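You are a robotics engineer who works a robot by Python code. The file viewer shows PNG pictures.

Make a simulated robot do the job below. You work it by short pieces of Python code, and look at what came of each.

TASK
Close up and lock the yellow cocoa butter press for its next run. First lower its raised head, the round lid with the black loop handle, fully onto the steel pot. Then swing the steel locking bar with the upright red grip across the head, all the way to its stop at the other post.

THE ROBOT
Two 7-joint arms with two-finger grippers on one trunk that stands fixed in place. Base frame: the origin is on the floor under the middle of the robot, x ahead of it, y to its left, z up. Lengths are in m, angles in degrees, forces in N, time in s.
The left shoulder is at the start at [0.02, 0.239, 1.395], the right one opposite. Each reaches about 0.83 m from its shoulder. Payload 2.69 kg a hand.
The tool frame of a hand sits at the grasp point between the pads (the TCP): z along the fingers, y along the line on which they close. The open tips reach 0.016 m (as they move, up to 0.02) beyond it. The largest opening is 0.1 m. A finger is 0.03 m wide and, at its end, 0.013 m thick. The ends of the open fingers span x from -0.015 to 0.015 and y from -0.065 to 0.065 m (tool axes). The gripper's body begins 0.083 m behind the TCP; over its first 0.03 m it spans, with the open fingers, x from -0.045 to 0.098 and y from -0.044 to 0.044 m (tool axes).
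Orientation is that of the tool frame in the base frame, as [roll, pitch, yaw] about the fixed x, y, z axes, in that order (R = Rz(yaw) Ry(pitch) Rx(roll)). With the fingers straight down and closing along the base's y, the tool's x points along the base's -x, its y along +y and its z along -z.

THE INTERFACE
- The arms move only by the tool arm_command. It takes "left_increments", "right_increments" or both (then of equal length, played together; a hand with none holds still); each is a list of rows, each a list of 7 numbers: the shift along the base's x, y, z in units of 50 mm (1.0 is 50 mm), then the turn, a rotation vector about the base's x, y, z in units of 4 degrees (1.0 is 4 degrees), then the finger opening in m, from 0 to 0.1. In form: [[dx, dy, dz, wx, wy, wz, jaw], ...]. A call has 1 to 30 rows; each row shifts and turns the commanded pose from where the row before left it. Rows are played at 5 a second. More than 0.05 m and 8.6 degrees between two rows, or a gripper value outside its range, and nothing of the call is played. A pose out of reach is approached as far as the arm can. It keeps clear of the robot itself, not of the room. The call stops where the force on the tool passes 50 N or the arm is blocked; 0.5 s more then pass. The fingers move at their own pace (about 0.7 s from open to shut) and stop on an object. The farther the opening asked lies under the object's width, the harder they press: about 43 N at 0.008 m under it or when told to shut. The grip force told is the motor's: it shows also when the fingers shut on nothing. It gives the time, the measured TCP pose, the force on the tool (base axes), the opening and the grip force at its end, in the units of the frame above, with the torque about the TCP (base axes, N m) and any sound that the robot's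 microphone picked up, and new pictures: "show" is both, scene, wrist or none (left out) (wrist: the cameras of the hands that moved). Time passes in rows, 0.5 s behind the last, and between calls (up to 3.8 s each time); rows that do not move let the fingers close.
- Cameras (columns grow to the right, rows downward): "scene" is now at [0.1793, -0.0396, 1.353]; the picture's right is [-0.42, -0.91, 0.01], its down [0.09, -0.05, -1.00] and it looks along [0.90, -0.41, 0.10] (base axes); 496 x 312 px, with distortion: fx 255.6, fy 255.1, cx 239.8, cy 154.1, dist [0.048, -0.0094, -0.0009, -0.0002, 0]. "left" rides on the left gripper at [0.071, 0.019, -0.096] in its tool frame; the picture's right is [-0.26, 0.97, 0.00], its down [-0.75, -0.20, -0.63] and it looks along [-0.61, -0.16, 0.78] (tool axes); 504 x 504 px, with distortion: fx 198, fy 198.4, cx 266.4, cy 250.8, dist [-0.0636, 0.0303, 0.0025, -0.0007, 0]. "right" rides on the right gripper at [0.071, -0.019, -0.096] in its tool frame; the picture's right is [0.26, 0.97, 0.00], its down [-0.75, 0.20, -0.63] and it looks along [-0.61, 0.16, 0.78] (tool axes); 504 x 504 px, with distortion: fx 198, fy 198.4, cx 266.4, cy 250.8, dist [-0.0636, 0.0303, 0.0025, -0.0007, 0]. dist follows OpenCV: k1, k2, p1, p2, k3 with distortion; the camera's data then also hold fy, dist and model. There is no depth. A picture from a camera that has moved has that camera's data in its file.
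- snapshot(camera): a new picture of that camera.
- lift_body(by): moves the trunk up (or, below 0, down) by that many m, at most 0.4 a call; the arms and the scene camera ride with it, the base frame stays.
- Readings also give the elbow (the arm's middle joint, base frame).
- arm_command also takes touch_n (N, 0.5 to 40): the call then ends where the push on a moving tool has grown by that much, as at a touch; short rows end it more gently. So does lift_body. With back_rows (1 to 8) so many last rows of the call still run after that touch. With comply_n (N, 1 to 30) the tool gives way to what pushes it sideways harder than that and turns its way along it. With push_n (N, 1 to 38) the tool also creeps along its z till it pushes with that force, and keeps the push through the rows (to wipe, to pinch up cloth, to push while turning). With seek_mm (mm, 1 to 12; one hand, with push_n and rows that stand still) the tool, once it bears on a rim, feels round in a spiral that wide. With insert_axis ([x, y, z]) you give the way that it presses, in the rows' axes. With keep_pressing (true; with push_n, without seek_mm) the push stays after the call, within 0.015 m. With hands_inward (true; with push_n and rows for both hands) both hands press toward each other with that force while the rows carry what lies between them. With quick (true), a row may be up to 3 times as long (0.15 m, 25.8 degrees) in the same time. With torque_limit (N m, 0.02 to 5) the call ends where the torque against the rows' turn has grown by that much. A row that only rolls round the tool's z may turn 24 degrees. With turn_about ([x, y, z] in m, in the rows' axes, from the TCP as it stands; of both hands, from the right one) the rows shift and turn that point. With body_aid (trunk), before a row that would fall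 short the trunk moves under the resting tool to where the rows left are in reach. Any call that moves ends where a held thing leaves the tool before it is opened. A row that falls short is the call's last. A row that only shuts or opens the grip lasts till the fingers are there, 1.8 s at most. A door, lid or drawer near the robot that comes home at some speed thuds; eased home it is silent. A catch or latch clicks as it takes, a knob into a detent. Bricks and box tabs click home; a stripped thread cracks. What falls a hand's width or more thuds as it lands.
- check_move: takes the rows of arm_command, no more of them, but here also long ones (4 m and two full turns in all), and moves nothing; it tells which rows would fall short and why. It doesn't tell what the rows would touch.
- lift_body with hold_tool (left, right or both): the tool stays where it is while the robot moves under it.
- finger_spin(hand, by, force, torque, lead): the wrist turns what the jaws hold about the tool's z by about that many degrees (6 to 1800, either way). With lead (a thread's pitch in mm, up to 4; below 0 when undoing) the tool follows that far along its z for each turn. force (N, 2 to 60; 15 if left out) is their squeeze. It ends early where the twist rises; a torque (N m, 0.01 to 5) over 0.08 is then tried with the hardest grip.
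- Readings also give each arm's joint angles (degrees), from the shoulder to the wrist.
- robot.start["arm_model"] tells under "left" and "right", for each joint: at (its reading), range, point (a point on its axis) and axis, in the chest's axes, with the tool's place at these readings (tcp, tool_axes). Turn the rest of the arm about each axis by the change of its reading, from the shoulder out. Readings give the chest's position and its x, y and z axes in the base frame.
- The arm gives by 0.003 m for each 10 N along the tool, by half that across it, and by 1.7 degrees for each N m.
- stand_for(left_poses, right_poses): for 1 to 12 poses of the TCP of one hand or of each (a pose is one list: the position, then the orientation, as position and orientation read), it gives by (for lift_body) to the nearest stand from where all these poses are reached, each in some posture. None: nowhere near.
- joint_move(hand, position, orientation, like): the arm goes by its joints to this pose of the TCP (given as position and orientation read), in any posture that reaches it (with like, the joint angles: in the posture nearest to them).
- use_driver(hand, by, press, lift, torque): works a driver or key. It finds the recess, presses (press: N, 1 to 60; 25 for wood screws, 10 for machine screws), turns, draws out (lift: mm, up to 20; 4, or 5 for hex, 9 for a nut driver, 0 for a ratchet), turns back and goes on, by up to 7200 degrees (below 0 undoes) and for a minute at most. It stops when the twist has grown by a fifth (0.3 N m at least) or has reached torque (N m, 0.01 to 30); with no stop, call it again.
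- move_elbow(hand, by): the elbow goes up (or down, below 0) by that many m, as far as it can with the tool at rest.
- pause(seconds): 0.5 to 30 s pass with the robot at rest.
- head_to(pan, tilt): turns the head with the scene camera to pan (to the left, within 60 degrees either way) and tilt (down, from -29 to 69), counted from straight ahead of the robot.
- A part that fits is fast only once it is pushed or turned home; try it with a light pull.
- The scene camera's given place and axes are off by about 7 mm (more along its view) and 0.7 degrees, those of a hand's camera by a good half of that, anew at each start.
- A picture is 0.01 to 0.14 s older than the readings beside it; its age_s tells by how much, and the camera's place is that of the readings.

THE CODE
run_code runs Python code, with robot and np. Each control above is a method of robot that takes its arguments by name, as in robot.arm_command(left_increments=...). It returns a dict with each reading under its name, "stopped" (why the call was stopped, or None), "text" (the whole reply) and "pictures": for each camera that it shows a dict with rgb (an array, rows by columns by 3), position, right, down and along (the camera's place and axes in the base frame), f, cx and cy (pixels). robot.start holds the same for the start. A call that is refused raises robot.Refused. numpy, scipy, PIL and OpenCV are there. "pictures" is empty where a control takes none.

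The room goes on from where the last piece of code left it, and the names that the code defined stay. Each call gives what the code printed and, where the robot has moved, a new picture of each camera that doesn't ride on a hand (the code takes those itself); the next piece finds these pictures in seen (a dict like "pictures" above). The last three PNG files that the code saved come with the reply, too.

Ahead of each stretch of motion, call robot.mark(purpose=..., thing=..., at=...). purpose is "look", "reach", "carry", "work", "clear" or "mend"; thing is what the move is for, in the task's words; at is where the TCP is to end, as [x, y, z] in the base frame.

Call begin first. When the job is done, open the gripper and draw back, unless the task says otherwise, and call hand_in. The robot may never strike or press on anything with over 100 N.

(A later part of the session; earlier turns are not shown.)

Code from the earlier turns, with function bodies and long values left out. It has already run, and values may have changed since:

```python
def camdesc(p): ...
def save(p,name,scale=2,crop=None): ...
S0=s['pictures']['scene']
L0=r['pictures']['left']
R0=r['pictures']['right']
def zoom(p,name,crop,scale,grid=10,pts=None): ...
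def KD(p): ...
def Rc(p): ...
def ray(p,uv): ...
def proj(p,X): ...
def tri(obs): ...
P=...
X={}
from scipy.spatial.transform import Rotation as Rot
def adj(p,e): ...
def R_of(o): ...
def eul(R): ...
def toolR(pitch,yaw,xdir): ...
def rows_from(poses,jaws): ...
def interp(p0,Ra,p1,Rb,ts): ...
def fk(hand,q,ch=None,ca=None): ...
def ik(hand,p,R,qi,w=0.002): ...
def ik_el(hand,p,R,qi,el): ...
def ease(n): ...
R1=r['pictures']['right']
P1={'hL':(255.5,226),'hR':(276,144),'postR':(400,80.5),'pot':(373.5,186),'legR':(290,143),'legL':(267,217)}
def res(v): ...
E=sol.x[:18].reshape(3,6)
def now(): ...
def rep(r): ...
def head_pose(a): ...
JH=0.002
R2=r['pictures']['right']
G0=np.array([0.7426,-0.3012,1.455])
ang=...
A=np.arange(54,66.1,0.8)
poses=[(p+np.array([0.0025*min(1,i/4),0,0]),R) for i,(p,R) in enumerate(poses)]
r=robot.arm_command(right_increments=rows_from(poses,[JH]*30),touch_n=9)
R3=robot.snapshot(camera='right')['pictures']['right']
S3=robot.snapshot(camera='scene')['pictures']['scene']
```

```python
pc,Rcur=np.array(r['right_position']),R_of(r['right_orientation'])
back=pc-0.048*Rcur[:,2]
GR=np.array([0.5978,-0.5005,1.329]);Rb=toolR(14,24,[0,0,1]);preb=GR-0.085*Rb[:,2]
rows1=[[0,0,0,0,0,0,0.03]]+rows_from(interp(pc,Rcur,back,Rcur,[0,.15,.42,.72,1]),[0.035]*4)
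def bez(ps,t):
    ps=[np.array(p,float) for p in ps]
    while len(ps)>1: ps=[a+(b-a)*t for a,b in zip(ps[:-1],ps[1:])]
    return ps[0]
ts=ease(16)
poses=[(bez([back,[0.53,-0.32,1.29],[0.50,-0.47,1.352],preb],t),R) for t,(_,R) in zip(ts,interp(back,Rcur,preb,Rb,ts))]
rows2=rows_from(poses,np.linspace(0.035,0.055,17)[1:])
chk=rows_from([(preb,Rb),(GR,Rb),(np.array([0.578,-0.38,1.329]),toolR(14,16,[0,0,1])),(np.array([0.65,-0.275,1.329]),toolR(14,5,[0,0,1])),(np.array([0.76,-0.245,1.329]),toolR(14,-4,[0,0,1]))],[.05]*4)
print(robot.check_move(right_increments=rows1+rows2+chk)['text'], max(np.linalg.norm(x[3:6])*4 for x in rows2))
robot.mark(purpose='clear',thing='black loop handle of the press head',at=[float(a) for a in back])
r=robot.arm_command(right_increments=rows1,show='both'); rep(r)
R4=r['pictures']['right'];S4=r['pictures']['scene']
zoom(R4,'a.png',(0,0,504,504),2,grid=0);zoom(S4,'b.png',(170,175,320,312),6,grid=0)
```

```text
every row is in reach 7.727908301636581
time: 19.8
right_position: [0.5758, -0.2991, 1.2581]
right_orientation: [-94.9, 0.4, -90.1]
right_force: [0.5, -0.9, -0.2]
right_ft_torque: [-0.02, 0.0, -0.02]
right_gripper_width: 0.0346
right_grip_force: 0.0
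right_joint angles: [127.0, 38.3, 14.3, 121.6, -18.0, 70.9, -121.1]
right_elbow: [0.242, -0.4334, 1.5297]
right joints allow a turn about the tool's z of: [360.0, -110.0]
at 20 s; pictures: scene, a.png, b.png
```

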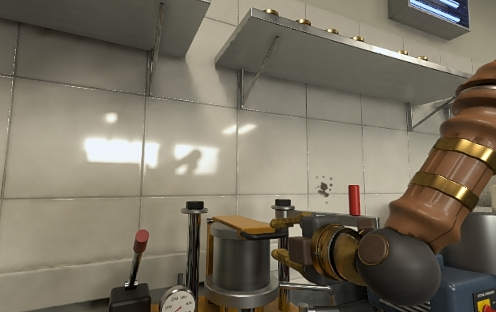

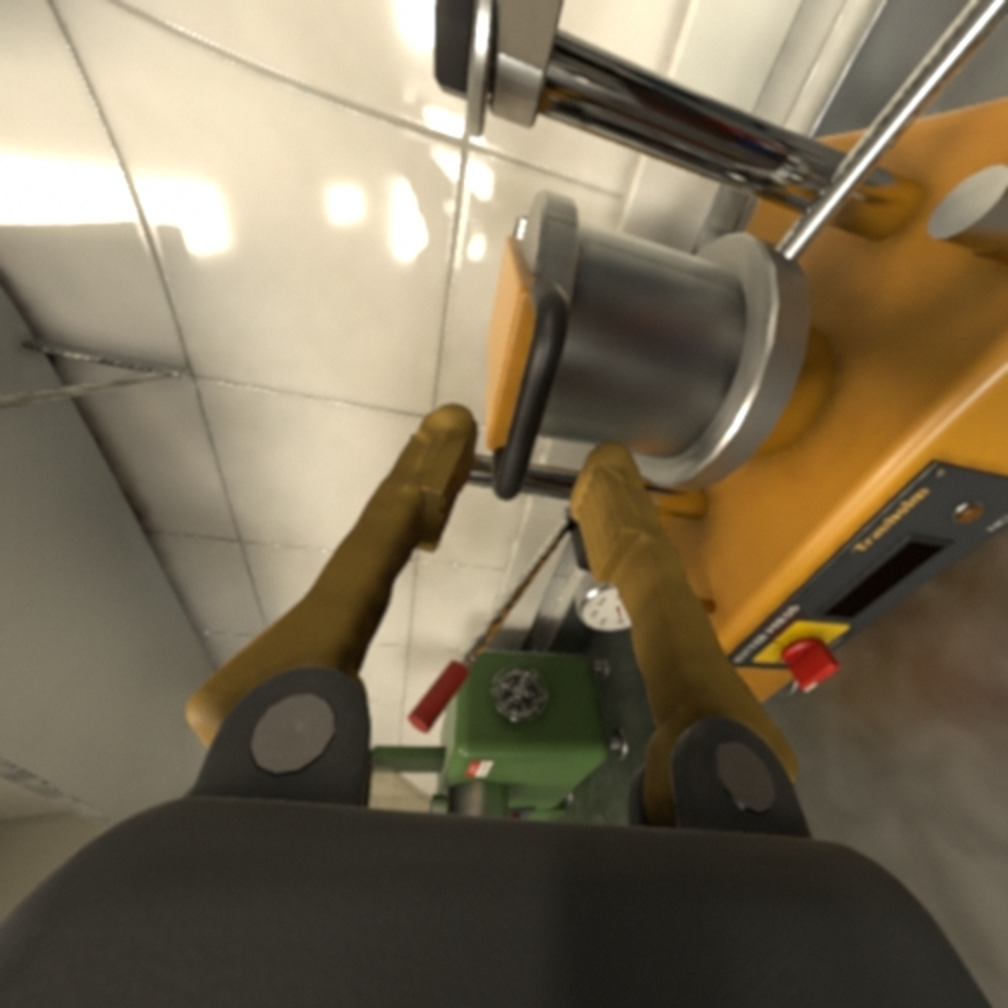

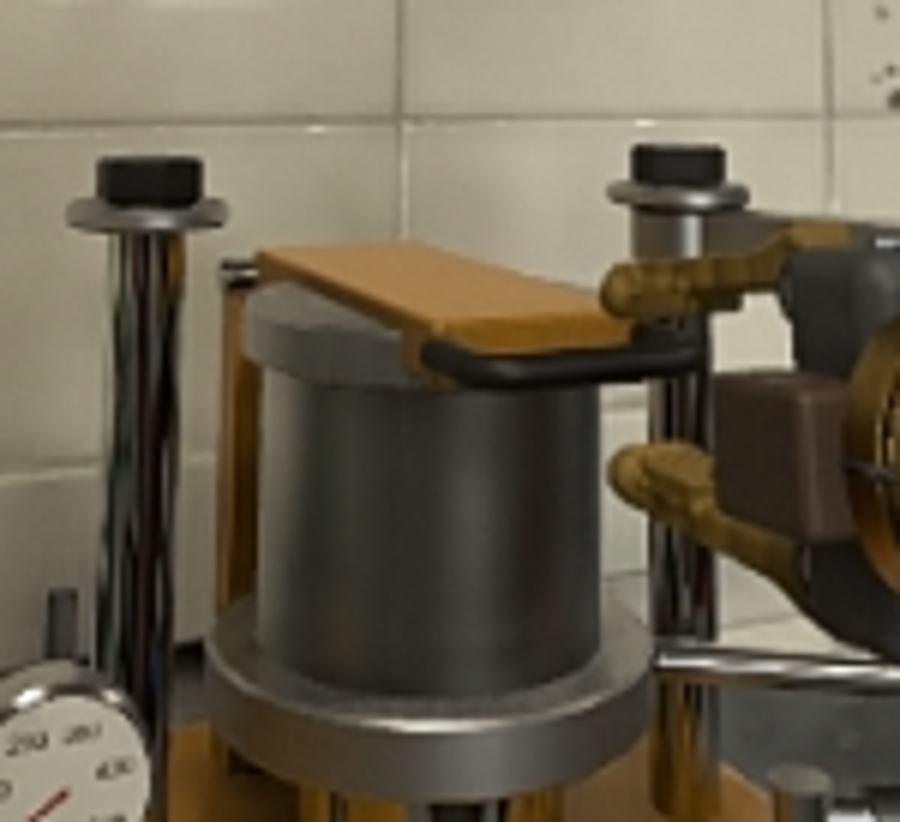

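```python
pc,Rcur=np.array(r['right_position']),R_of(r['right_orientation'])
poses=[(bez([pc,[0.53,-0.32,1.29],[0.50,-0.47,1.352],preb],t),R) for t,(_,R) in zip(ts,interp(pc,Rcur,preb,Rb,ts))]
rows2=rows_from(poses,np.linspace(0.035,0.055,17)[1:])
robot.mark(purpose='reach',thing='red grip of the locking bar',at=[float(a) for a in GR])
r=robot.arm_command(right_increments=rows2,show='both'); rep(r); print(preb,eul(Rb))
R5=r['pictures']['right'];S5=r['pictures']['scene']
zoom(R5,'a.png',(0,0,504,504),2.4,grid=20,pts=proj(adj(R5,E[2]),np.array([X[k] for k in('gripT','gripB','postR','postL')])))
```

```text
time: 23.6
right_position: [0.5234, -0.537, 1.3507]
right_orientation: [179.5, -76.0, 24.6]
right_force: [-0.2, 0.4, -0.3]
right_ft_torque: [-0.02, 0.0, -0.03]
right_gripper_width: 0.0553
right_grip_force: 0.0
right_joint angles: [149.2, 36.2, -40.2, 89.5, -91.7, 68.5, -134.5]
right_elbow: [0.166, -0.4459, 1.5971]
right joints allow a turn about the tool's z of: [300.0, -40.0]
[ 0.5225 -0.534   1.3496] [180. -76.  24.]
at 24 s; pictures: scene, a.png
```

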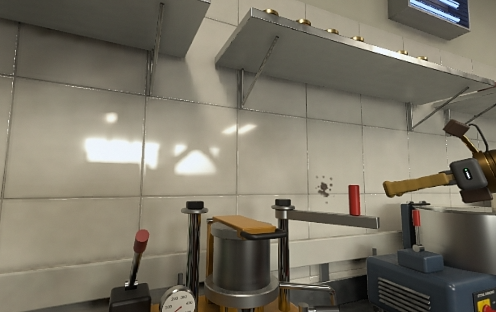

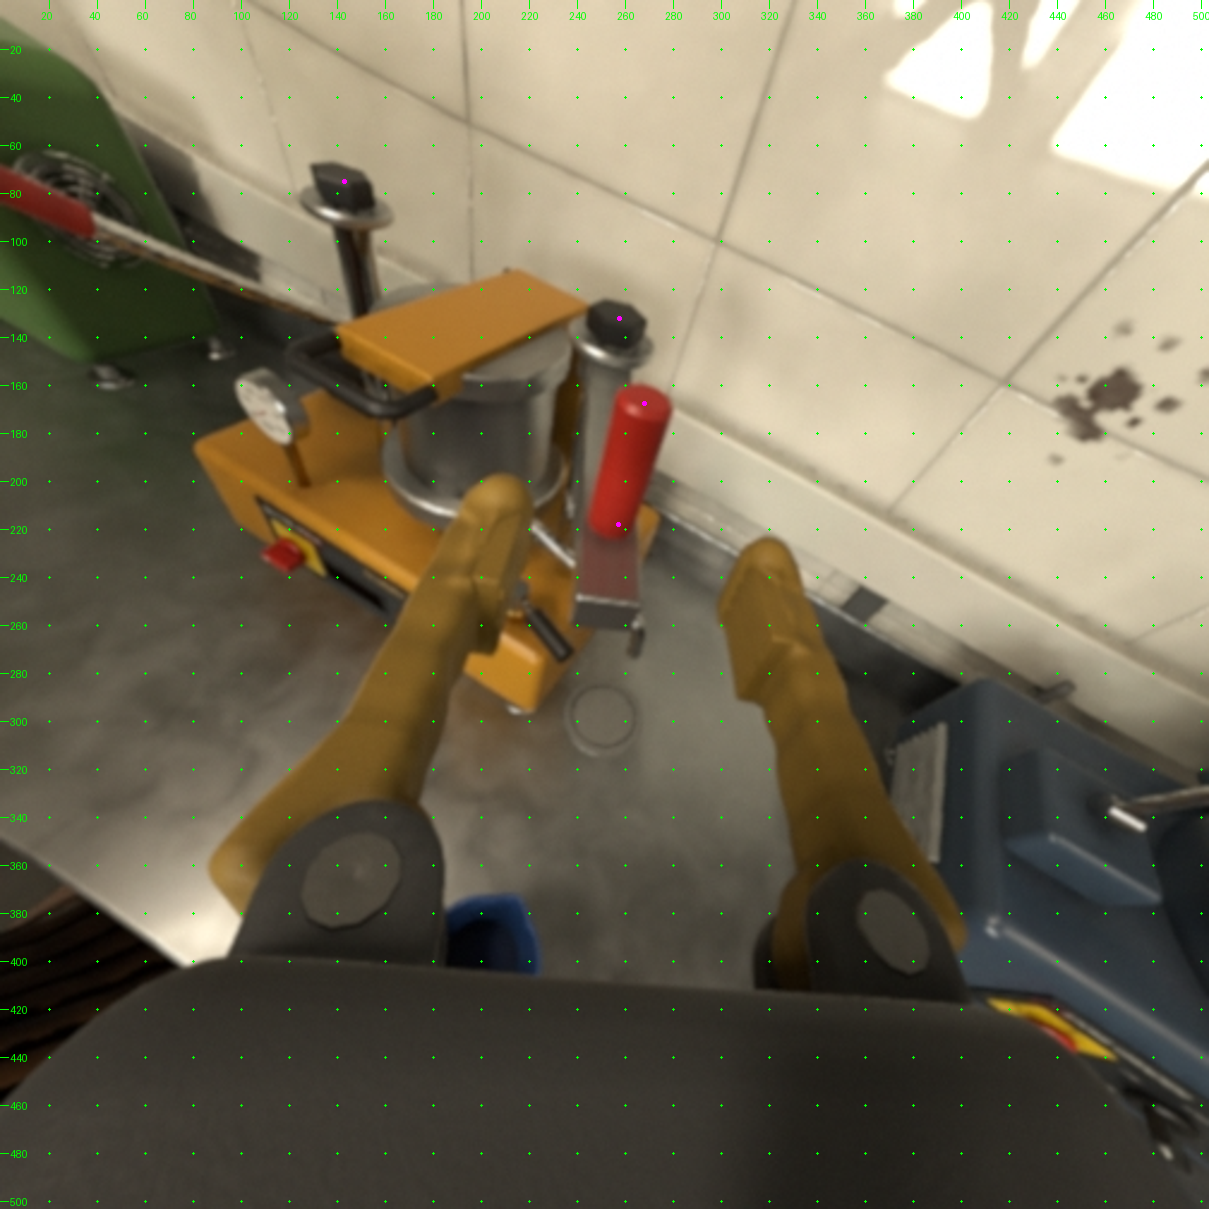

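```python
S0a,L0a,R0a,R1a,R5a=adj(S0,E[0]),adj(L0,E[1]),adj(R0,E[2]),adj(R1,E[2]),adj(R5,E[2])
gt=tri([(S0a,P['gripT'][0]),(L0a,P['gripT'][1]),(R5a,(267.3,166)),(R5a,(267.3,166))]);print(gt)
print(tri([(S0a,(354.3,213.7)),(L0a,P['gripB'][1]),(R5a,(254,215)),(R5a,(254,215))]))
print(tri([(S0a,P['postR'][0]),(R1a,P1['postR']),(R5a,(256.5,131.5))]))
GR=np.array([gt[0][0],gt[0][1],1.329]); PV=np.array([0.7458,-0.4147,1.329])
th0=np.degrees(np.arctan2(*(GR-PV)[1::-1]))%360; rad=np.linalg.norm(GR-PV); print(GR,th0,rad)
def bar_pose(a):
    t=np.radians(th0-a); return PV+rad*np.array([np.cos(t),np.sin(t),0]), toolR(14,24-a*0.22,[0,0,1])
pc,Rcur=np.array(r['right_position']),R_of(r['right_orientation'])
rows=rows_from(interp(pc,Rcur,GR,Rb,ease(7)),np.linspace(0.055,0.042,8)[1:])
c=robot.check_move(right_increments=rows+rows_from([bar_pose(a) for a in np.linspace(0,130,21)],[0.02]*20)); print(c['text'])
if 'every row' in c['text']:
    robot.mark(purpose='reach',thing='red grip of the locking bar',at=[float(a) for a in GR])
    r=robot.arm_command(right_increments=rows,show='both'); rep(r)
    R6=r['pictures']['right']
    zoom(R6,'a.png',(0,0,504,504),2.4,grid=0,pts=proj(adj(R6,E[2]),np.array([gt[0],r['right_position']])))
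```

```text
(array([ 0.5961, -0.4983,  1.3532]), [array([ 0.1, -0.2]), array([0.1, 0.2]), array([-0.2,  0.6]), array([-0.2,  0.6])])
(array([ 0.5966, -0.4987,  1.2932]), [array([-0.1, -0.9]), array([ 0.5, -0.2]), array([0.1, 0.7]), array([0.1, 0.7])])
(array([ 0.7448, -0.4147,  1.3123]), [array([-0.1, -0. ]), array([0.3, 1.3]), array([ 0.8, -0.1])])
[ 0.5961 -0.4983  1.329 ] 209.18642235139743 0.17151404371994572
every row is in reach
time: 25.6
right_position: [0.5947, -0.4978, 1.3285]
right_orientation: [-179.5, -75.9, 23.3]
right_force: [0.2, -0.2, 0.3]
right_ft_torque: [-0.04, -0.03, -0.01]
right_gripper_width: 0.0412
right_grip_force: 0.0
right_joint angles: [139.1, 34.0, -27.7, 83.9, -85.4, 61.2, -134.5]
right_elbow: [0.2075, -0.431, 1.5752]
right joints allow a turn about the tool's z of: [300.0, -40.0]
at 26 s; pictures: scene, a.png
```

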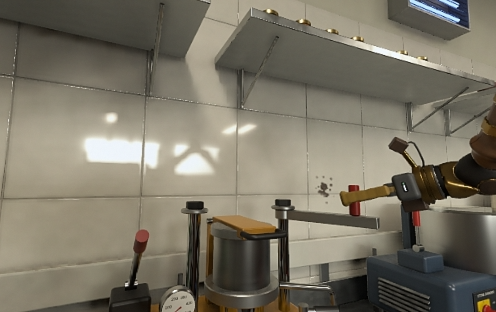

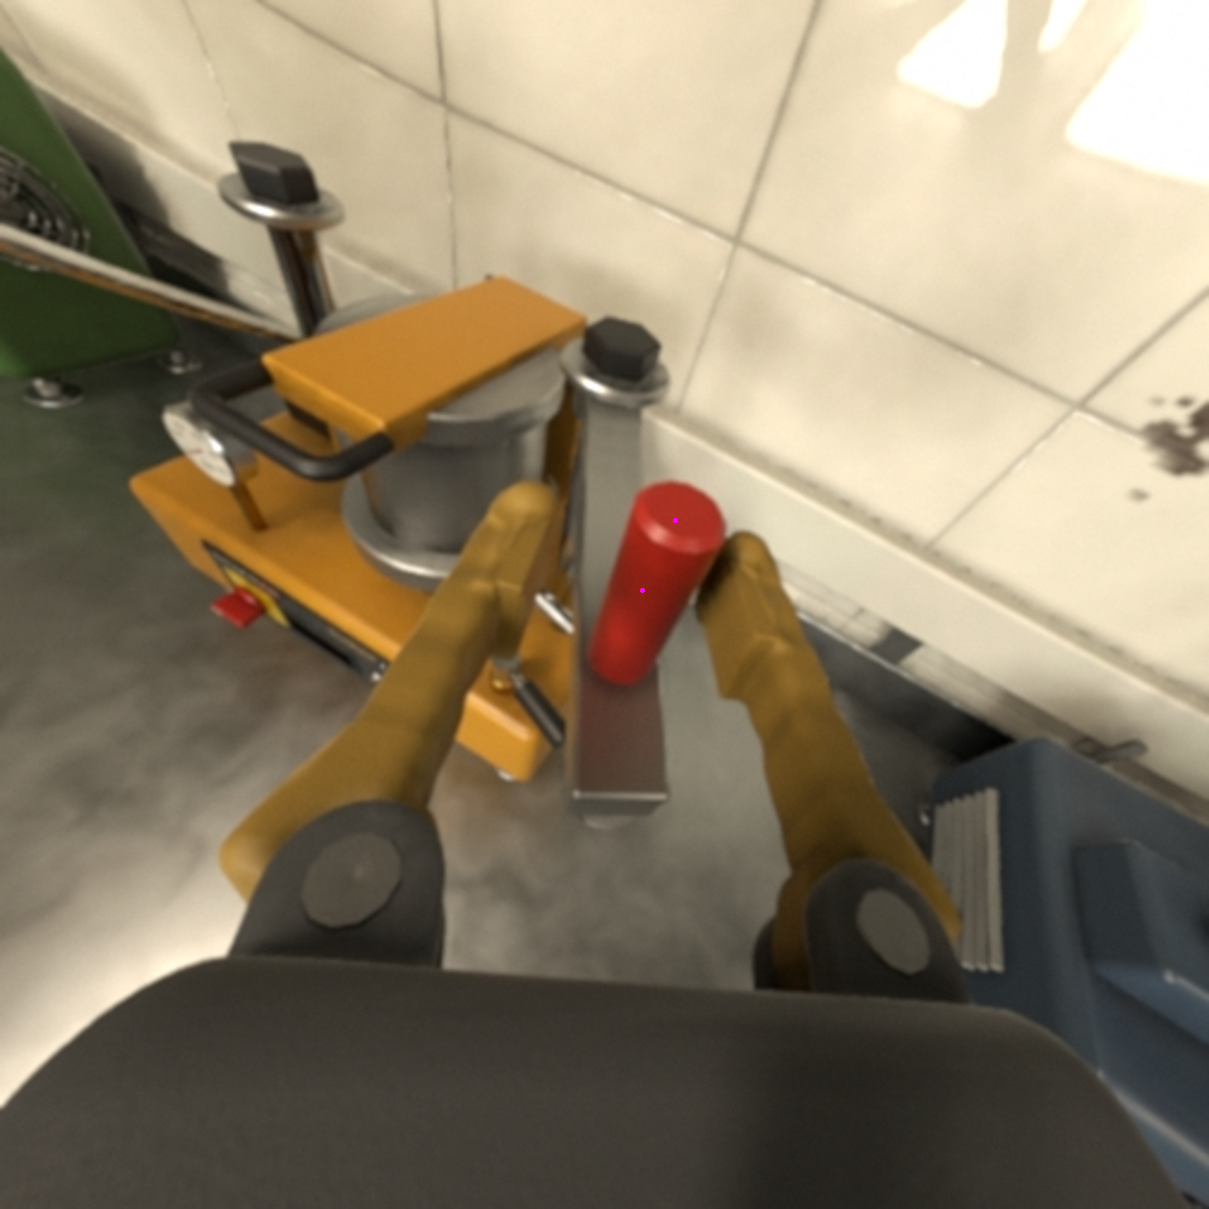

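```python
JB=0.014
pc=np.array(r['right_position'])
r=robot.arm_command(right_increments=[[*map(float,(GR-pc)/0.05),0,0,0,0.03],[0,0,0,0,0,0,JB],[0,0,0,0,0,0,JB]]); rep(r)
ang=0
if r['right_grip_force']>8 and np.linalg.norm(r['right_force'])<15:
    robot.mark(purpose='work',thing='steel locking bar with the red grip',at=[float(a) for a in bar_pose(119)[0]])
    A=[0,1.5,4]+list(np.arange(7,41,3.3))
    r=robot.arm_command(right_increments=rows_from([bar_pose(a) for a in A],[JB]*30)); rep(r); ang=A[-1]
    print(ang,bar_pose(ang)[0])
R7=robot.snapshot(camera='right')['pictures']['right']; zoom(R7,'a.png',(0,0,504,504),2.4,grid=0)
```

```text
time: 26.7
right_position: [0.5968, -0.4974, 1.3292]
right_orientation: [-179.1, -75.9, 23.0]
right_force: [-2.2, 1.1, 0.2]
right_mean force: [-0.7, 0.52, 0.38]
right_ft_torque: [-0.07, -0.04, -0.04]
right_gripper_width: 0.0186
right_grip_force: 20.6
right_joint angles: [138.7, 34.0, -27.6, 83.2, -85.5, 61.3, -133.9]
right_elbow: [0.2099, -0.4295, 1.5744]
right joints allow a turn about the tool's z of: [300.0, -40.0]
time: 29.8
right_position: [0.5814, -0.3834, 1.329]
right_orientation: [179.5, -75.9, 15.3]
right_force: [8.7, -3.1, -0.1]
right_ft_torque: [-0.04, -0.06, -0.05]
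right_gripper_width: 0.0153
right_grip_force: 8.3
right_joint angles: [147.7, 22.3, -21.2, 112.1, -55.2, 52.9, -159.7]
right_elbow: [0.2024, -0.3695, 1.6307]
right joints allow a turn about the tool's z of: [360.0, -60.0]
40.00000000000001 [ 0.5773 -0.3825  1.329 ]
at 30 s; pictures: scene, a.png
```

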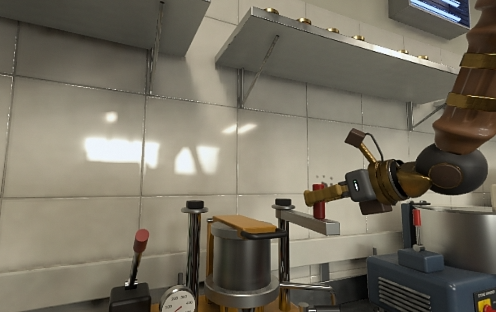

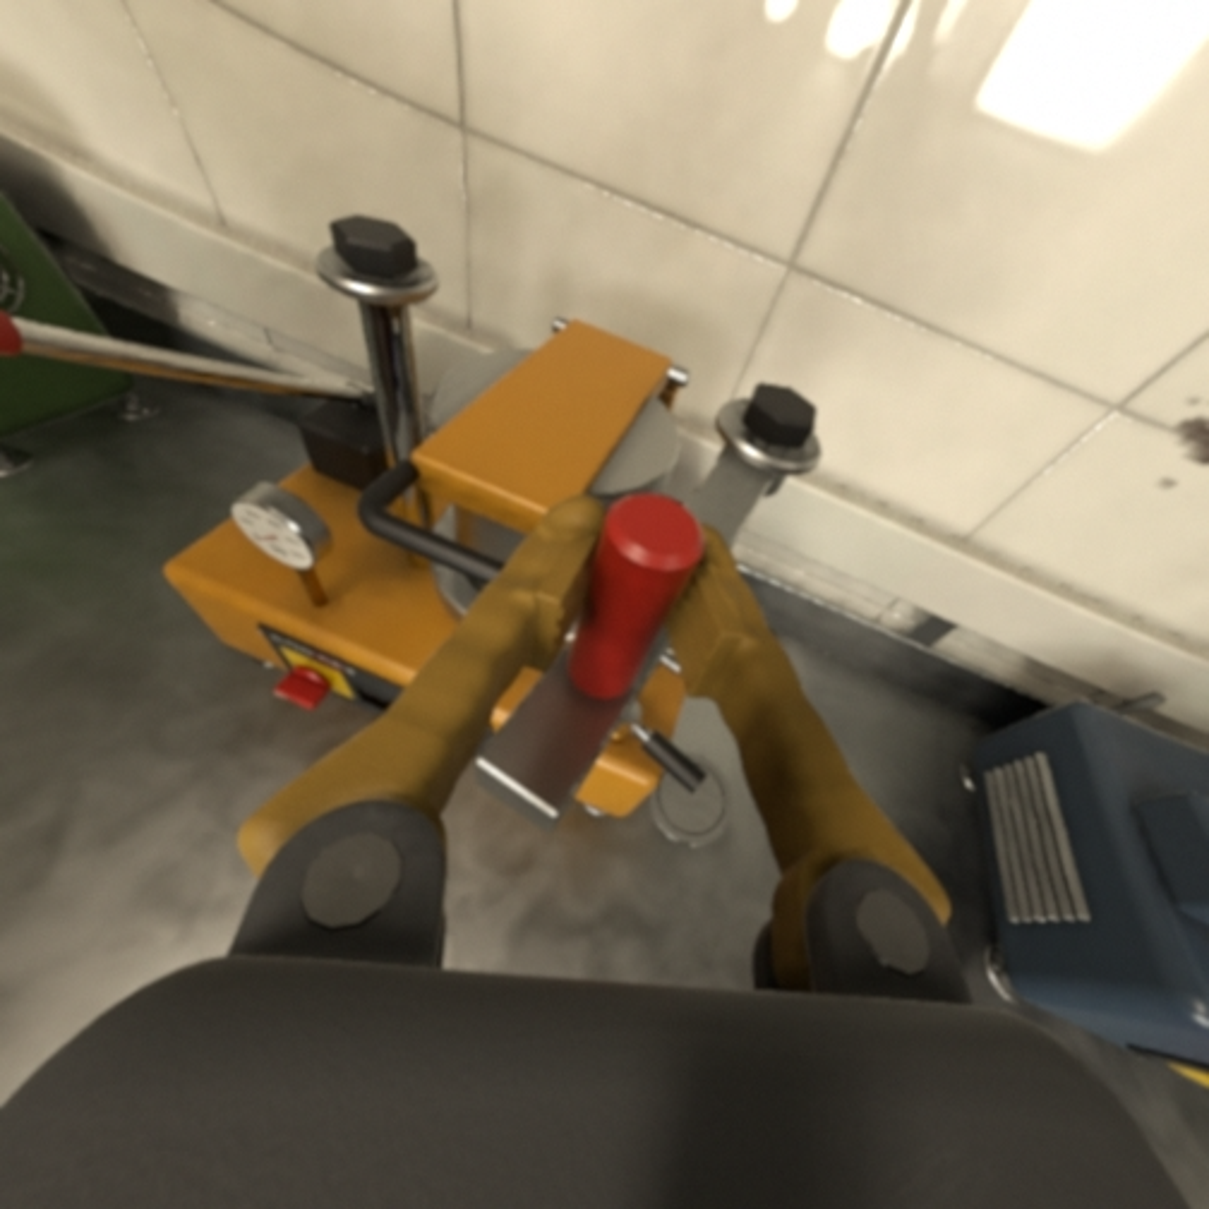

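```python
JB=0.0105
def bar_pose2(a):
    p,R=bar_pose(a); return p+np.array([0.003*np.clip((a-40)/15,0,1),0,0]),R
A=[40,42]+list(np.arange(45,103,3.3))+[104,106]
rows=rows_from([bar_pose2(a) for a in A],[JB]*30)
c=robot.check_move(right_increments=rows+rows_from([bar_pose2(a) for a in (106,113,120,128)],[JB]*30)); print(c['text'])
if 'every row' in c['text']:
    r=robot.arm_command(right_increments=rows); rep(r); ang=A[-1]
    print(ang,bar_pose2(ang)[0])
R8=robot.snapshot(camera='right')['pictures']['right']; zoom(R8,'a.png',(0,0,504,504),2.4,grid=0)
S8=robot.snapshot(camera='scene')['pictures']['scene']; zoom(S8,'b.png',(150,150,320,300),6,grid=0)
```

```text
every row is in reach
time: 34.3
right_position: [0.7111, -0.253, 1.3297]
right_orientation: [179.0, -75.7, 1.0]
right_force: [0.3, -6.7, 0.4]
right_ft_torque: [-0.1, -0.02, 0.0]
right_gripper_width: 0.0112
right_grip_force: 6.6
right_joint angles: [131.3, -14.7, -17.7, 93.8, -9.9, 38.7, -150.5]
right_elbow: [0.2776, -0.1662, 1.5824]
right joints allow a turn about the tool's z of: [360.0, 0.0]
106 [ 0.7097 -0.2477  1.329 ]
at 34 s; pictures: scene, a.png, b.png
```

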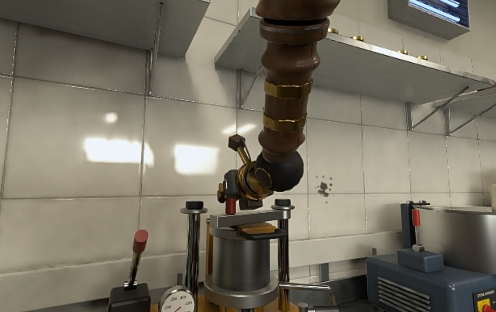

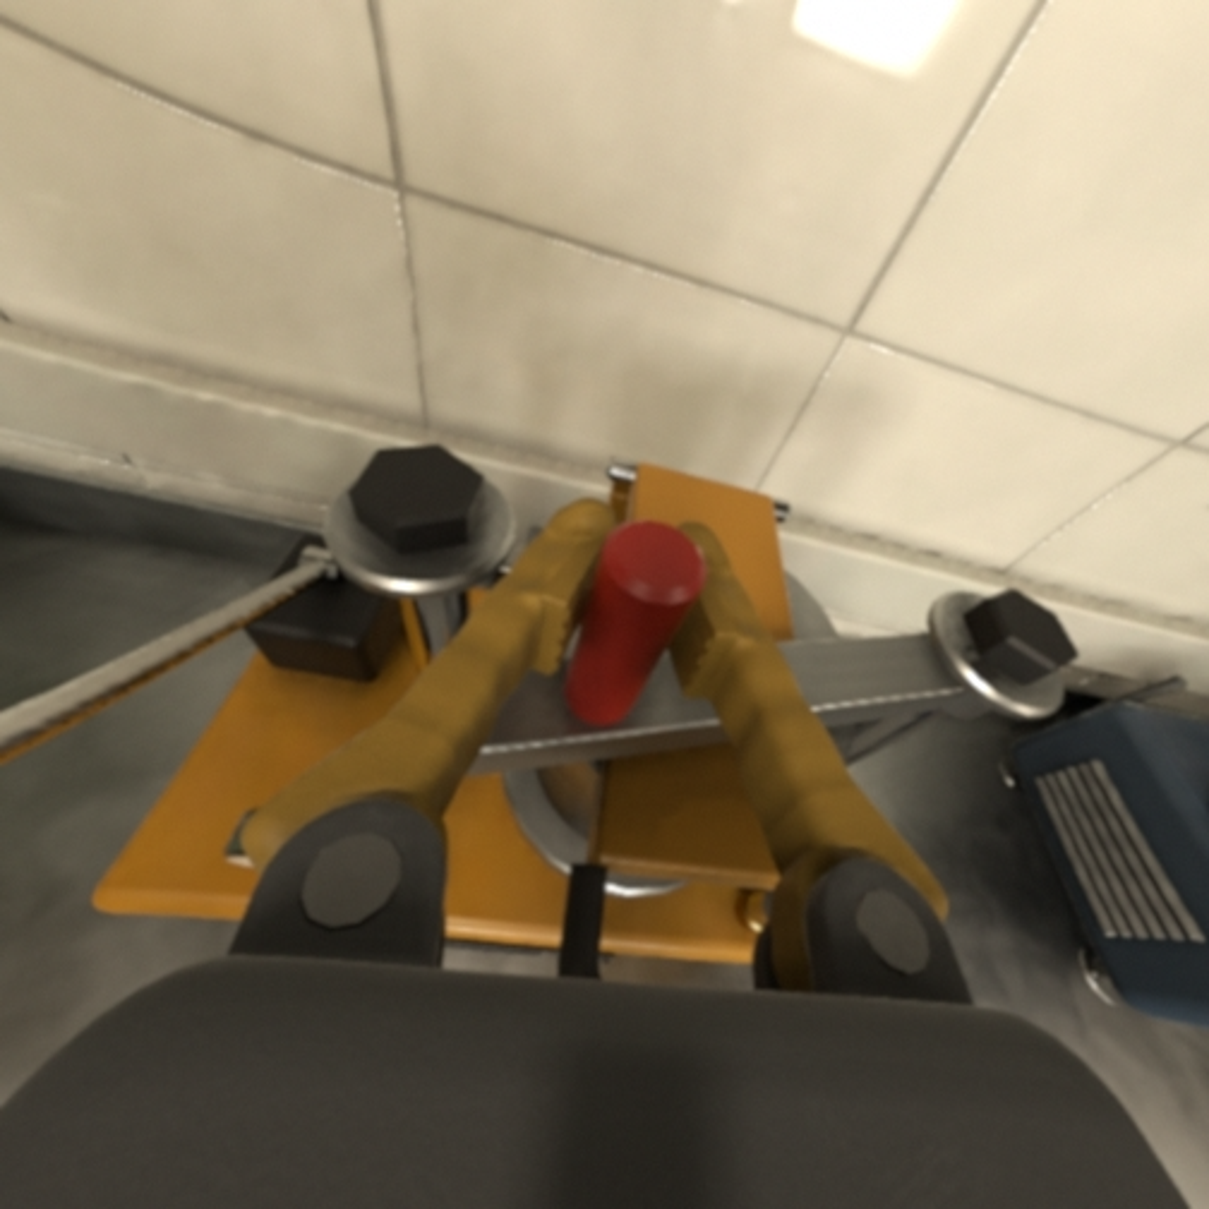

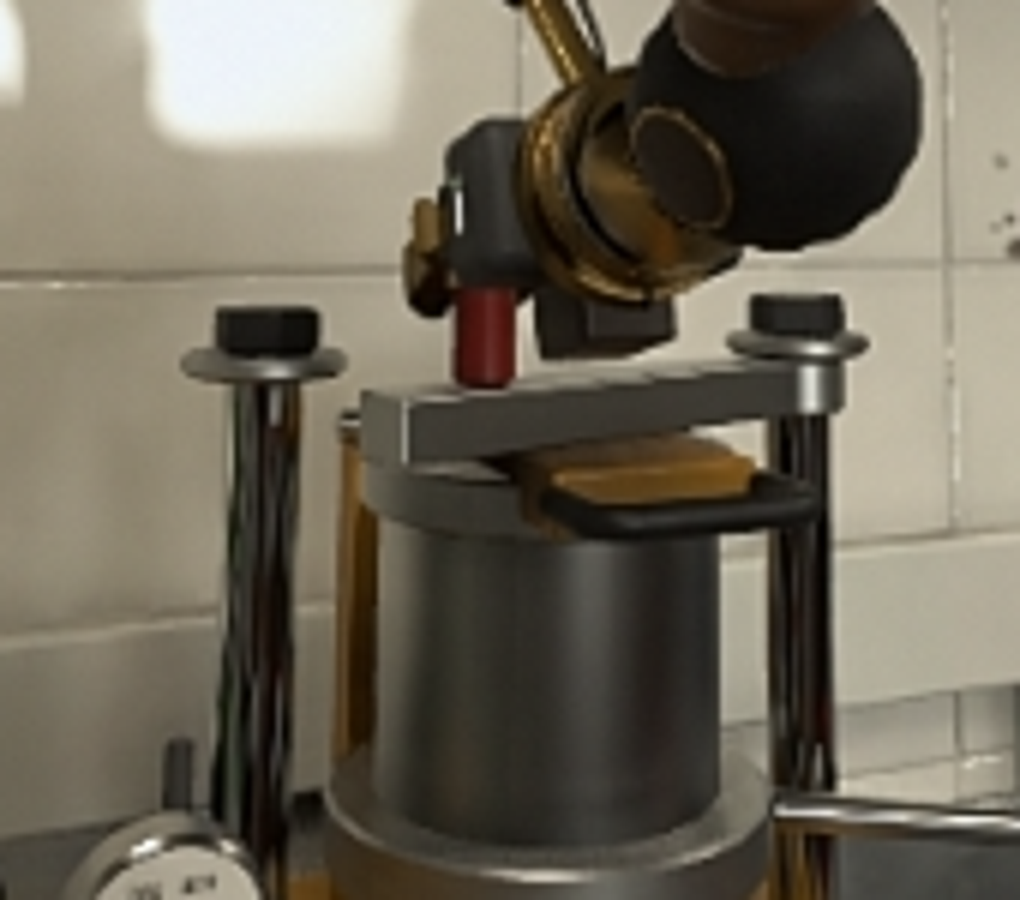

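```python
def onz(p,uv,z):
    o,d=ray(p,uv); return o+d*(z-o[2])/d[2]
pc,Rcur=np.array(r['right_position']),R_of(r['right_orientation'])
R8a=adj(R8,E[2])
g=onz(R8a,(271.2,233.7),1.353); print(g,np.linalg.norm((g-PV)[:2]),np.degrees(np.arctan2(*(g-PV)[1::-1])), Rcur.T@(np.r_[g[:2],pc[2]]-pc))
print(onz(R8a,(415/2.4-.5,487/2.4-.5),1.312),onz(R8a,(1025/2.4-.5,628/2.4-.5),1.312))
for Rk,uv in((R6,(680,517)),(R7,(655,530))):
    g_=onz(adj(Rk,E[2]),np.array(uv)/2.4-.5,1.353);print(g_,np.linalg.norm((g_-PV)[:2]))
zoom(R8,'a.png',(190,180,340,330),7,grid=0,pts=proj(R8a,pc+np.array([[0.015,y,z] for y in(-.0056,.0056) for z in(-.02,-.01,0,.01,.02)])@Rcur.T))
```

```text
[ 0.6946 -0.2498  1.353 ] 0.17266773160209298 107.24133261544746 [-0.0041 -0.0032 -0.016 ]
[ 0.7426 -0.1828  1.312 ] [ 0.7433 -0.4122  1.312 ]
[ 0.5981 -0.4987  1.353 ] 0.16995981968431043
[ 0.5779 -0.3826  1.353 ] 0.17092066555720262
at 34 s; pictures: a.png
```

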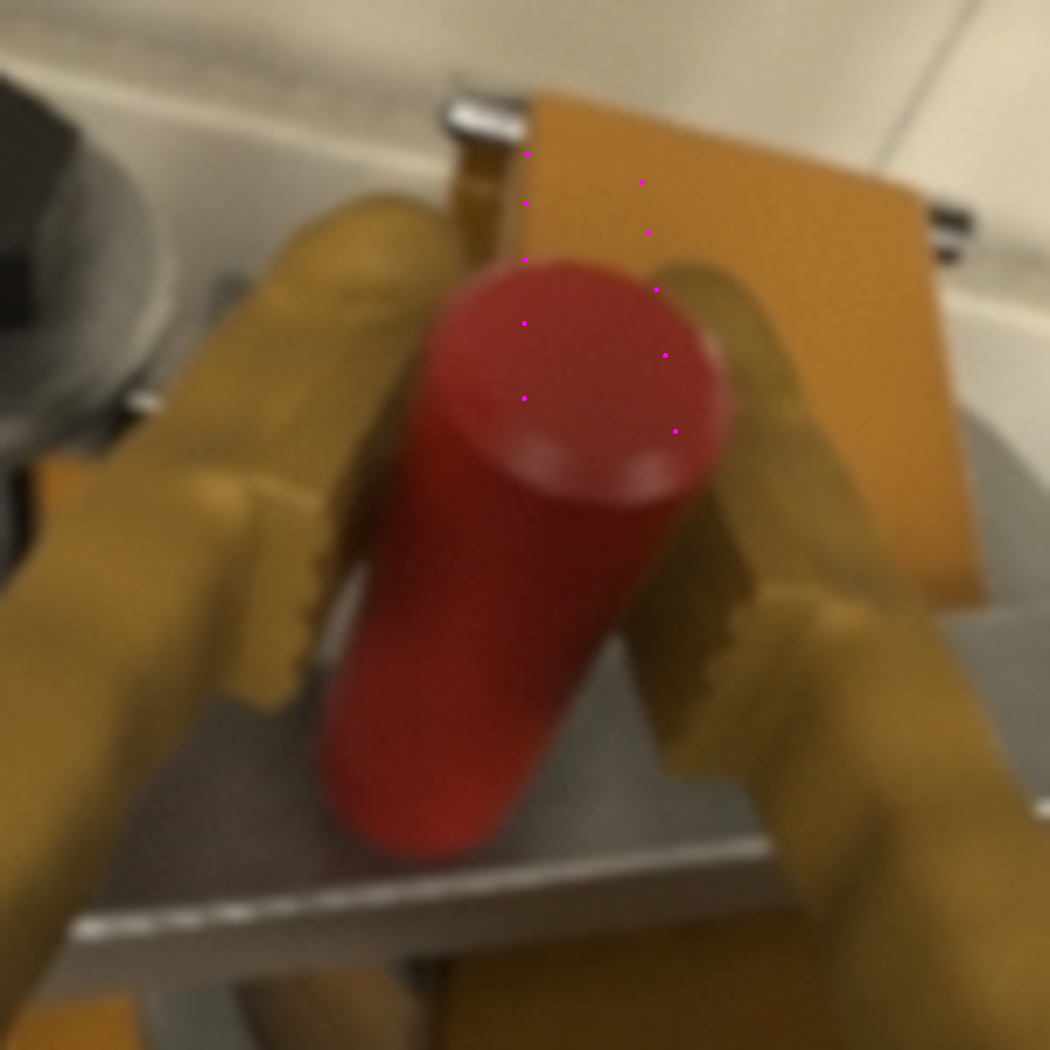

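```python
JB=0.004
g0=np.r_[g[:2],pc[2]]
def fin(a):
    Rz=Rot.from_euler('z',-a,degrees=True).as_matrix();Rh=Rot.from_euler('z',-a*0.36,degrees=True).as_matrix()
    pv=np.r_[PV[:2],pc[2]]
    return pv+Rz@(g0-pv)+Rh@(pc-g0)+np.array([0,-0.003*min(1,a/6),0]),Rh@Rcur
A=np.arange(0,25.3,1.2)
rows=rows_from([fin(a) for a in A],[JB]*30)
c=robot.check_move(right_increments=rows); print(c['text'])
if 'every row' in c['text']:
    robot.mark(purpose='work',thing='steel locking bar to its stop at the other post',at=[float(a) for a in fin(17.2)[0]])
    r=robot.arm_command(right_increments=[[0,0,0,0,0,0,JB]]); rep(r)
    if r['right_grip_force']>15:
        r=robot.arm_command(right_increments=rows,touch_n=14); rep(r)
R9=robot.snapshot(camera='right')['pictures']['right']; zoom(R9,'a.png',(0,0,504,504),2.4,grid=0)
S9=robot.snapshot(camera='scene')['pictures']['scene']; zoom(S9,'b.png',(150,150,320,300),6,grid=0)
```

```text
every row is in reach
time: 34.9
right_position: [0.7112, -0.2529, 1.3296]
right_orientation: [179.0, -75.8, 1.2]
right_force: [-0.1, -7.0, 0.9]
right_mean force: [0.03, -7.07, -0.08]
right_ft_torque: [-0.04, -0.05, 0.09]
right_gripper_width: 0.0105
right_grip_force: 43.2
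right_joint angles: [131.2, -14.6, -17.6, 93.7, -10.1, 38.6, -150.5]
right_elbow: [0.2776, -0.1662, 1.5824]
right joints allow a turn about the tool's z of: [360.0, 0.0]
time: 38.1
right_position: [0.7524, -0.2461, 1.3282]
right_orientation: [179.6, -75.7, -3.9]
right_force: [3.4, -1.3, 0.8]
right_ft_torque: [-0.03, 0.02, 0.24]
right_gripper_width: 0.0092
right_grip_force: 22.9
right_joint angles: [124.9, -17.6, -21.6, 81.1, -2.4, 28.7, -149.9]
right_elbow: [0.2903, -0.152, 1.5498]
right joints allow a turn about the tool's z of: [360.0, 0.0]
stops so far: 1
stopped in row 14 (left hand): the arm was blocked (arm near the other arm); the commanded pose is now the measured one
at 38 s; pictures: scene, a.png, b.png
```

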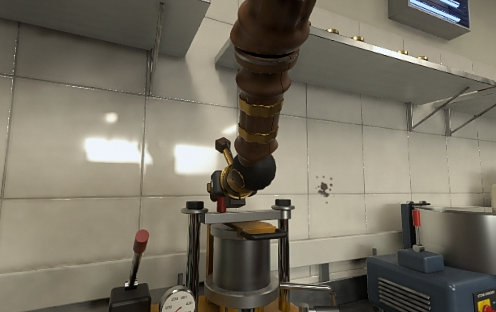

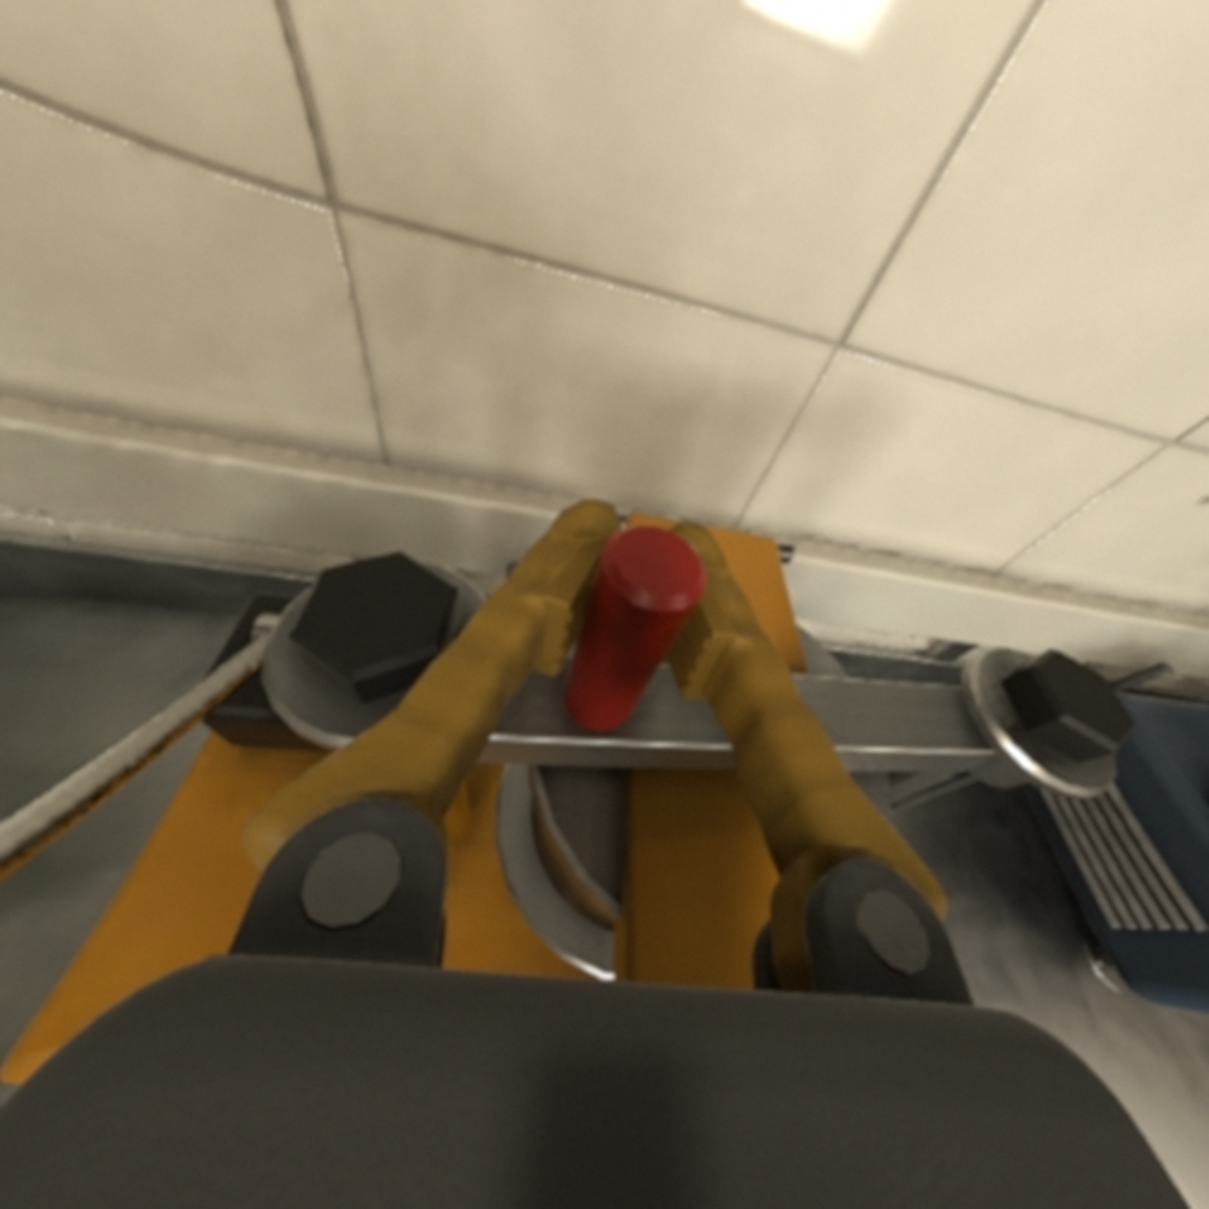

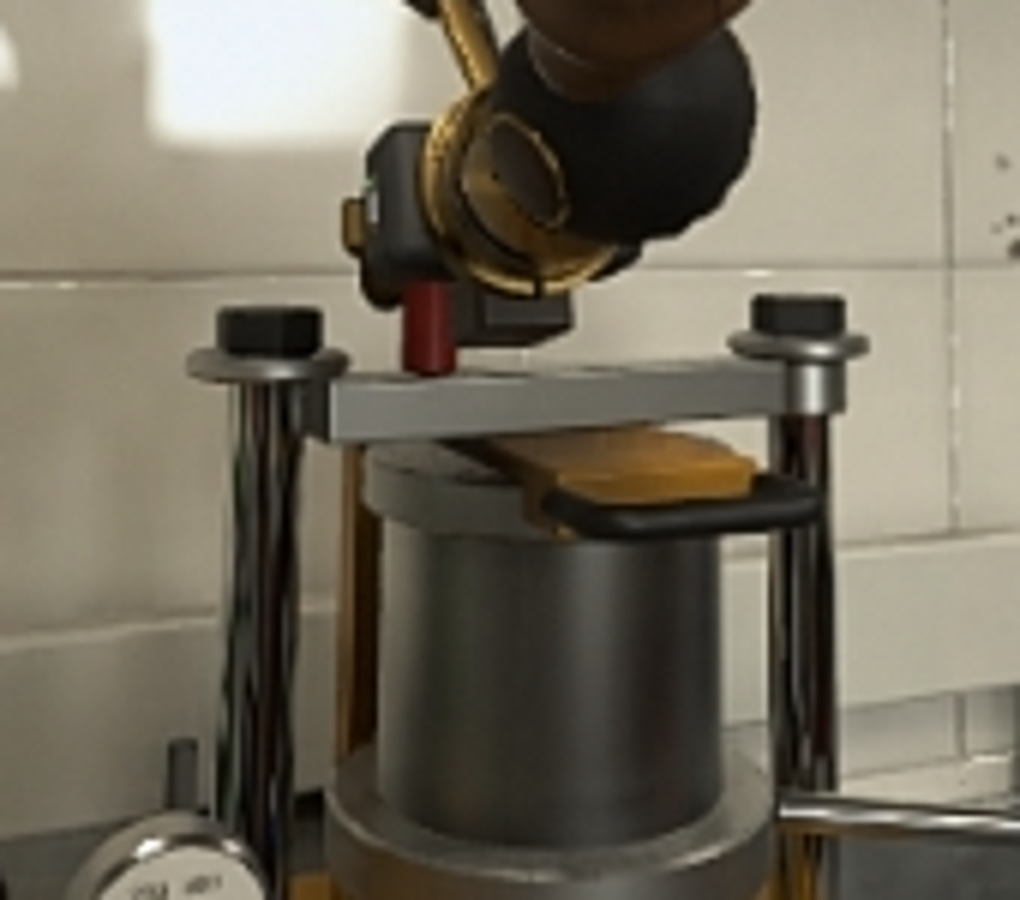

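```python
print(r['text'])
L9=robot.snapshot(camera='left')['pictures']['left']; zoom(L9,'a.png',(0,0,504,504),2,grid=0)
R9a=adj(R9,E[2])
g=onz(R9a,np.array((653,568))/2.4-.5,1.353); pl=onz(R9a,np.array((375,615))/2.4-.5,1.312); pr=onz(R9a,np.array((1083,700))/2.4-.5,1.312)
print(g,pl,pr,np.degrees(np.arctan2(*(g-pr)[1::-1])),np.degrees(np.arctan2(*(pl-pr)[1::-1])))
print(robot.check_move(left_increments=[[0,1.6,0,0,0,0,0.1]])['text'])
```

```text
time: 38.1
left_position: [0.2978, -0.0233, 1.5612]
left_orientation: [179.7, 0.0, -179.9]
left_force: [0.5, 0.0, 0.3]
left_ft_torque: [-0.01, 0.0, -0.02]
left_gripper_width: 0.1001
left_grip_force: 0.1
left_joint angles: [160.3, 4.5, 70.4, 77.7, -21.3, -98.9, 65.7]
left_elbow: [0.1386, 0.2355, 1.6947]
right_position: [0.7524, -0.2461, 1.3282]
right_orientation: [179.6, -75.7, -3.9]
right_force: [3.4, -1.3, 0.8]
right_ft_torque: [-0.03, 0.02, 0.24]
right_gripper_width: 0.0092
right_grip_force: 22.9
right_joint angles: [124.9, -17.6, -21.6, 81.1, -2.4, 28.7, -149.9]
right_elbow: [0.2903, -0.152, 1.5498]
right joints allow a turn about the tool's z of: [360.0, 0.0]
trunk travel left (down, up): [-0.622, 0.068]
chest position: [0.025, -0.0009, 1.3955]
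chest axes: [[0.9998, 0.0, -0.0176], [0.0, 1.0, 0.0003], [0.0176, -0.0003, 0.9998]]
head pan, tilt: [-24.6, -6.5]
stops so far: 1
stopped in row 14 (left hand): the arm was blocked (arm near the other arm); the commanded pose is now the measured one
[ 0.738 -0.244  1.353] [ 0.7448 -0.1828  1.312 ] [ 0.7446 -0.4181  1.312 ] 92.18081370692136 89.94664638893639
every row is in reach
at 38 s; pictures: scene, a.png
```

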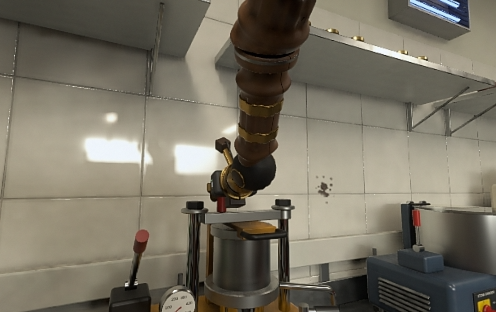

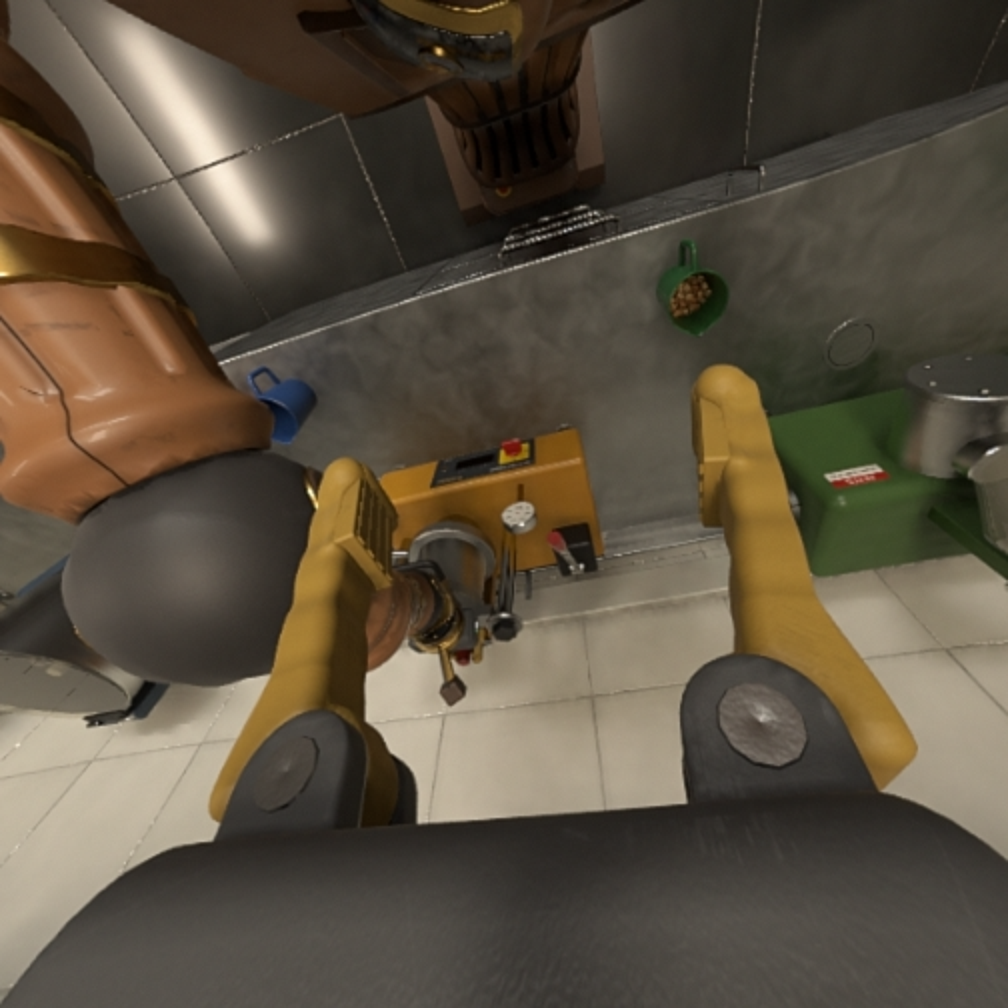

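```python
robot.mark(purpose='clear',thing='left hand, away from the right elbow',at=[0.298,0.057,1.561])
r=robot.arm_command(left_increments=[[0,d,0,0,0,0,0.1] for d in(.3,.5,.5,.3)]); print(r['text'])
if r['stopped'] is None:
    rows=[[0.002/0.05,0,0,0,0,0,JB]]*11
    c=robot.check_move(right_increments=rows); print(c['text'])
    robot.mark(purpose='work',thing='steel locking bar to its stop at the other post',at=[0.760,-0.246,1.328])
    r=robot.arm_command(right_increments=rows,touch_n=14); rep(r)
R10=robot.snapshot(camera='right')['pictures']['right']; zoom(R10,'a.png',(0,0,504,504),2.4,grid=0)
S10=robot.snapshot(camera='scene')['pictures']['scene']; zoom(S10,'b.png',(150,150,320,300),6,grid=0)
```

```text
time: 40.2
left_position: [0.293, 0.059, 1.5629]
left_orientation: [179.6, 0.0, -179.9]
left_force: [-0.3, 0.1, 0.1]
left_ft_torque: [-0.02, 0.0, 0.03]
left_gripper_width: 0.1001
left_grip_force: 0.1
left_joint angles: [163.1, 17.6, 68.0, 89.1, -23.5, -99.8, 63.2]
left_elbow: [0.1206, 0.3092, 1.6949]
right_position: [0.7522, -0.2461, 1.3282]
right_orientation: [179.6, -75.7, -3.9]
right_force: [2.3, -2.4, 1.0]
right_ft_torque: [-0.03, 0.02, 0.22]
right_gripper_width: 0.0092
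right_grip_force: 22.7
right_joint angles: [124.9, -17.6, -21.6, 81.1, -2.3, 28.8, -149.9]
right_elbow: [0.29, -0.152, 1.5492]
left joints allow a turn about the tool's z of: [250.0, -120.0]
trunk travel left (down, up): [-0.622, 0.068]
chest position: [0.0249, -0.0009, 1.3953]
chest axes: [[0.9998, 0.0, -0.0176], [0.0, 1.0, 0.0003], [0.0176, -0.0003, 0.9998]]
head pan, tilt: [-24.6, -6.5]
stops so far: 1
every row is in reach
time: 42.7
right_position: [0.7619, -0.2462, 1.3297]
right_orientation: [179.4, -75.3, -3.6]
right_force: [0.7, 0.0, 1.3]
right_ft_torque: [0.09, 0.05, 0.09]
right_gripper_width: 0.0081
right_grip_force: 20.0
right_joint angles: [123.5, -16.6, -21.7, 77.5, -3.7, 26.4, -149.3]
right_elbow: [0.2975, -0.1551, 1.5444]
right joints allow a turn about the tool's z of: [360.0, 0.0]
stops so far: 1
stopped in row 10 (right hand): the force on the tool changed by as much as was asked; the commanded pose now lies on the row's line, as far along as the tool got
at 43 s; pictures: scene, a.png, b.png
```

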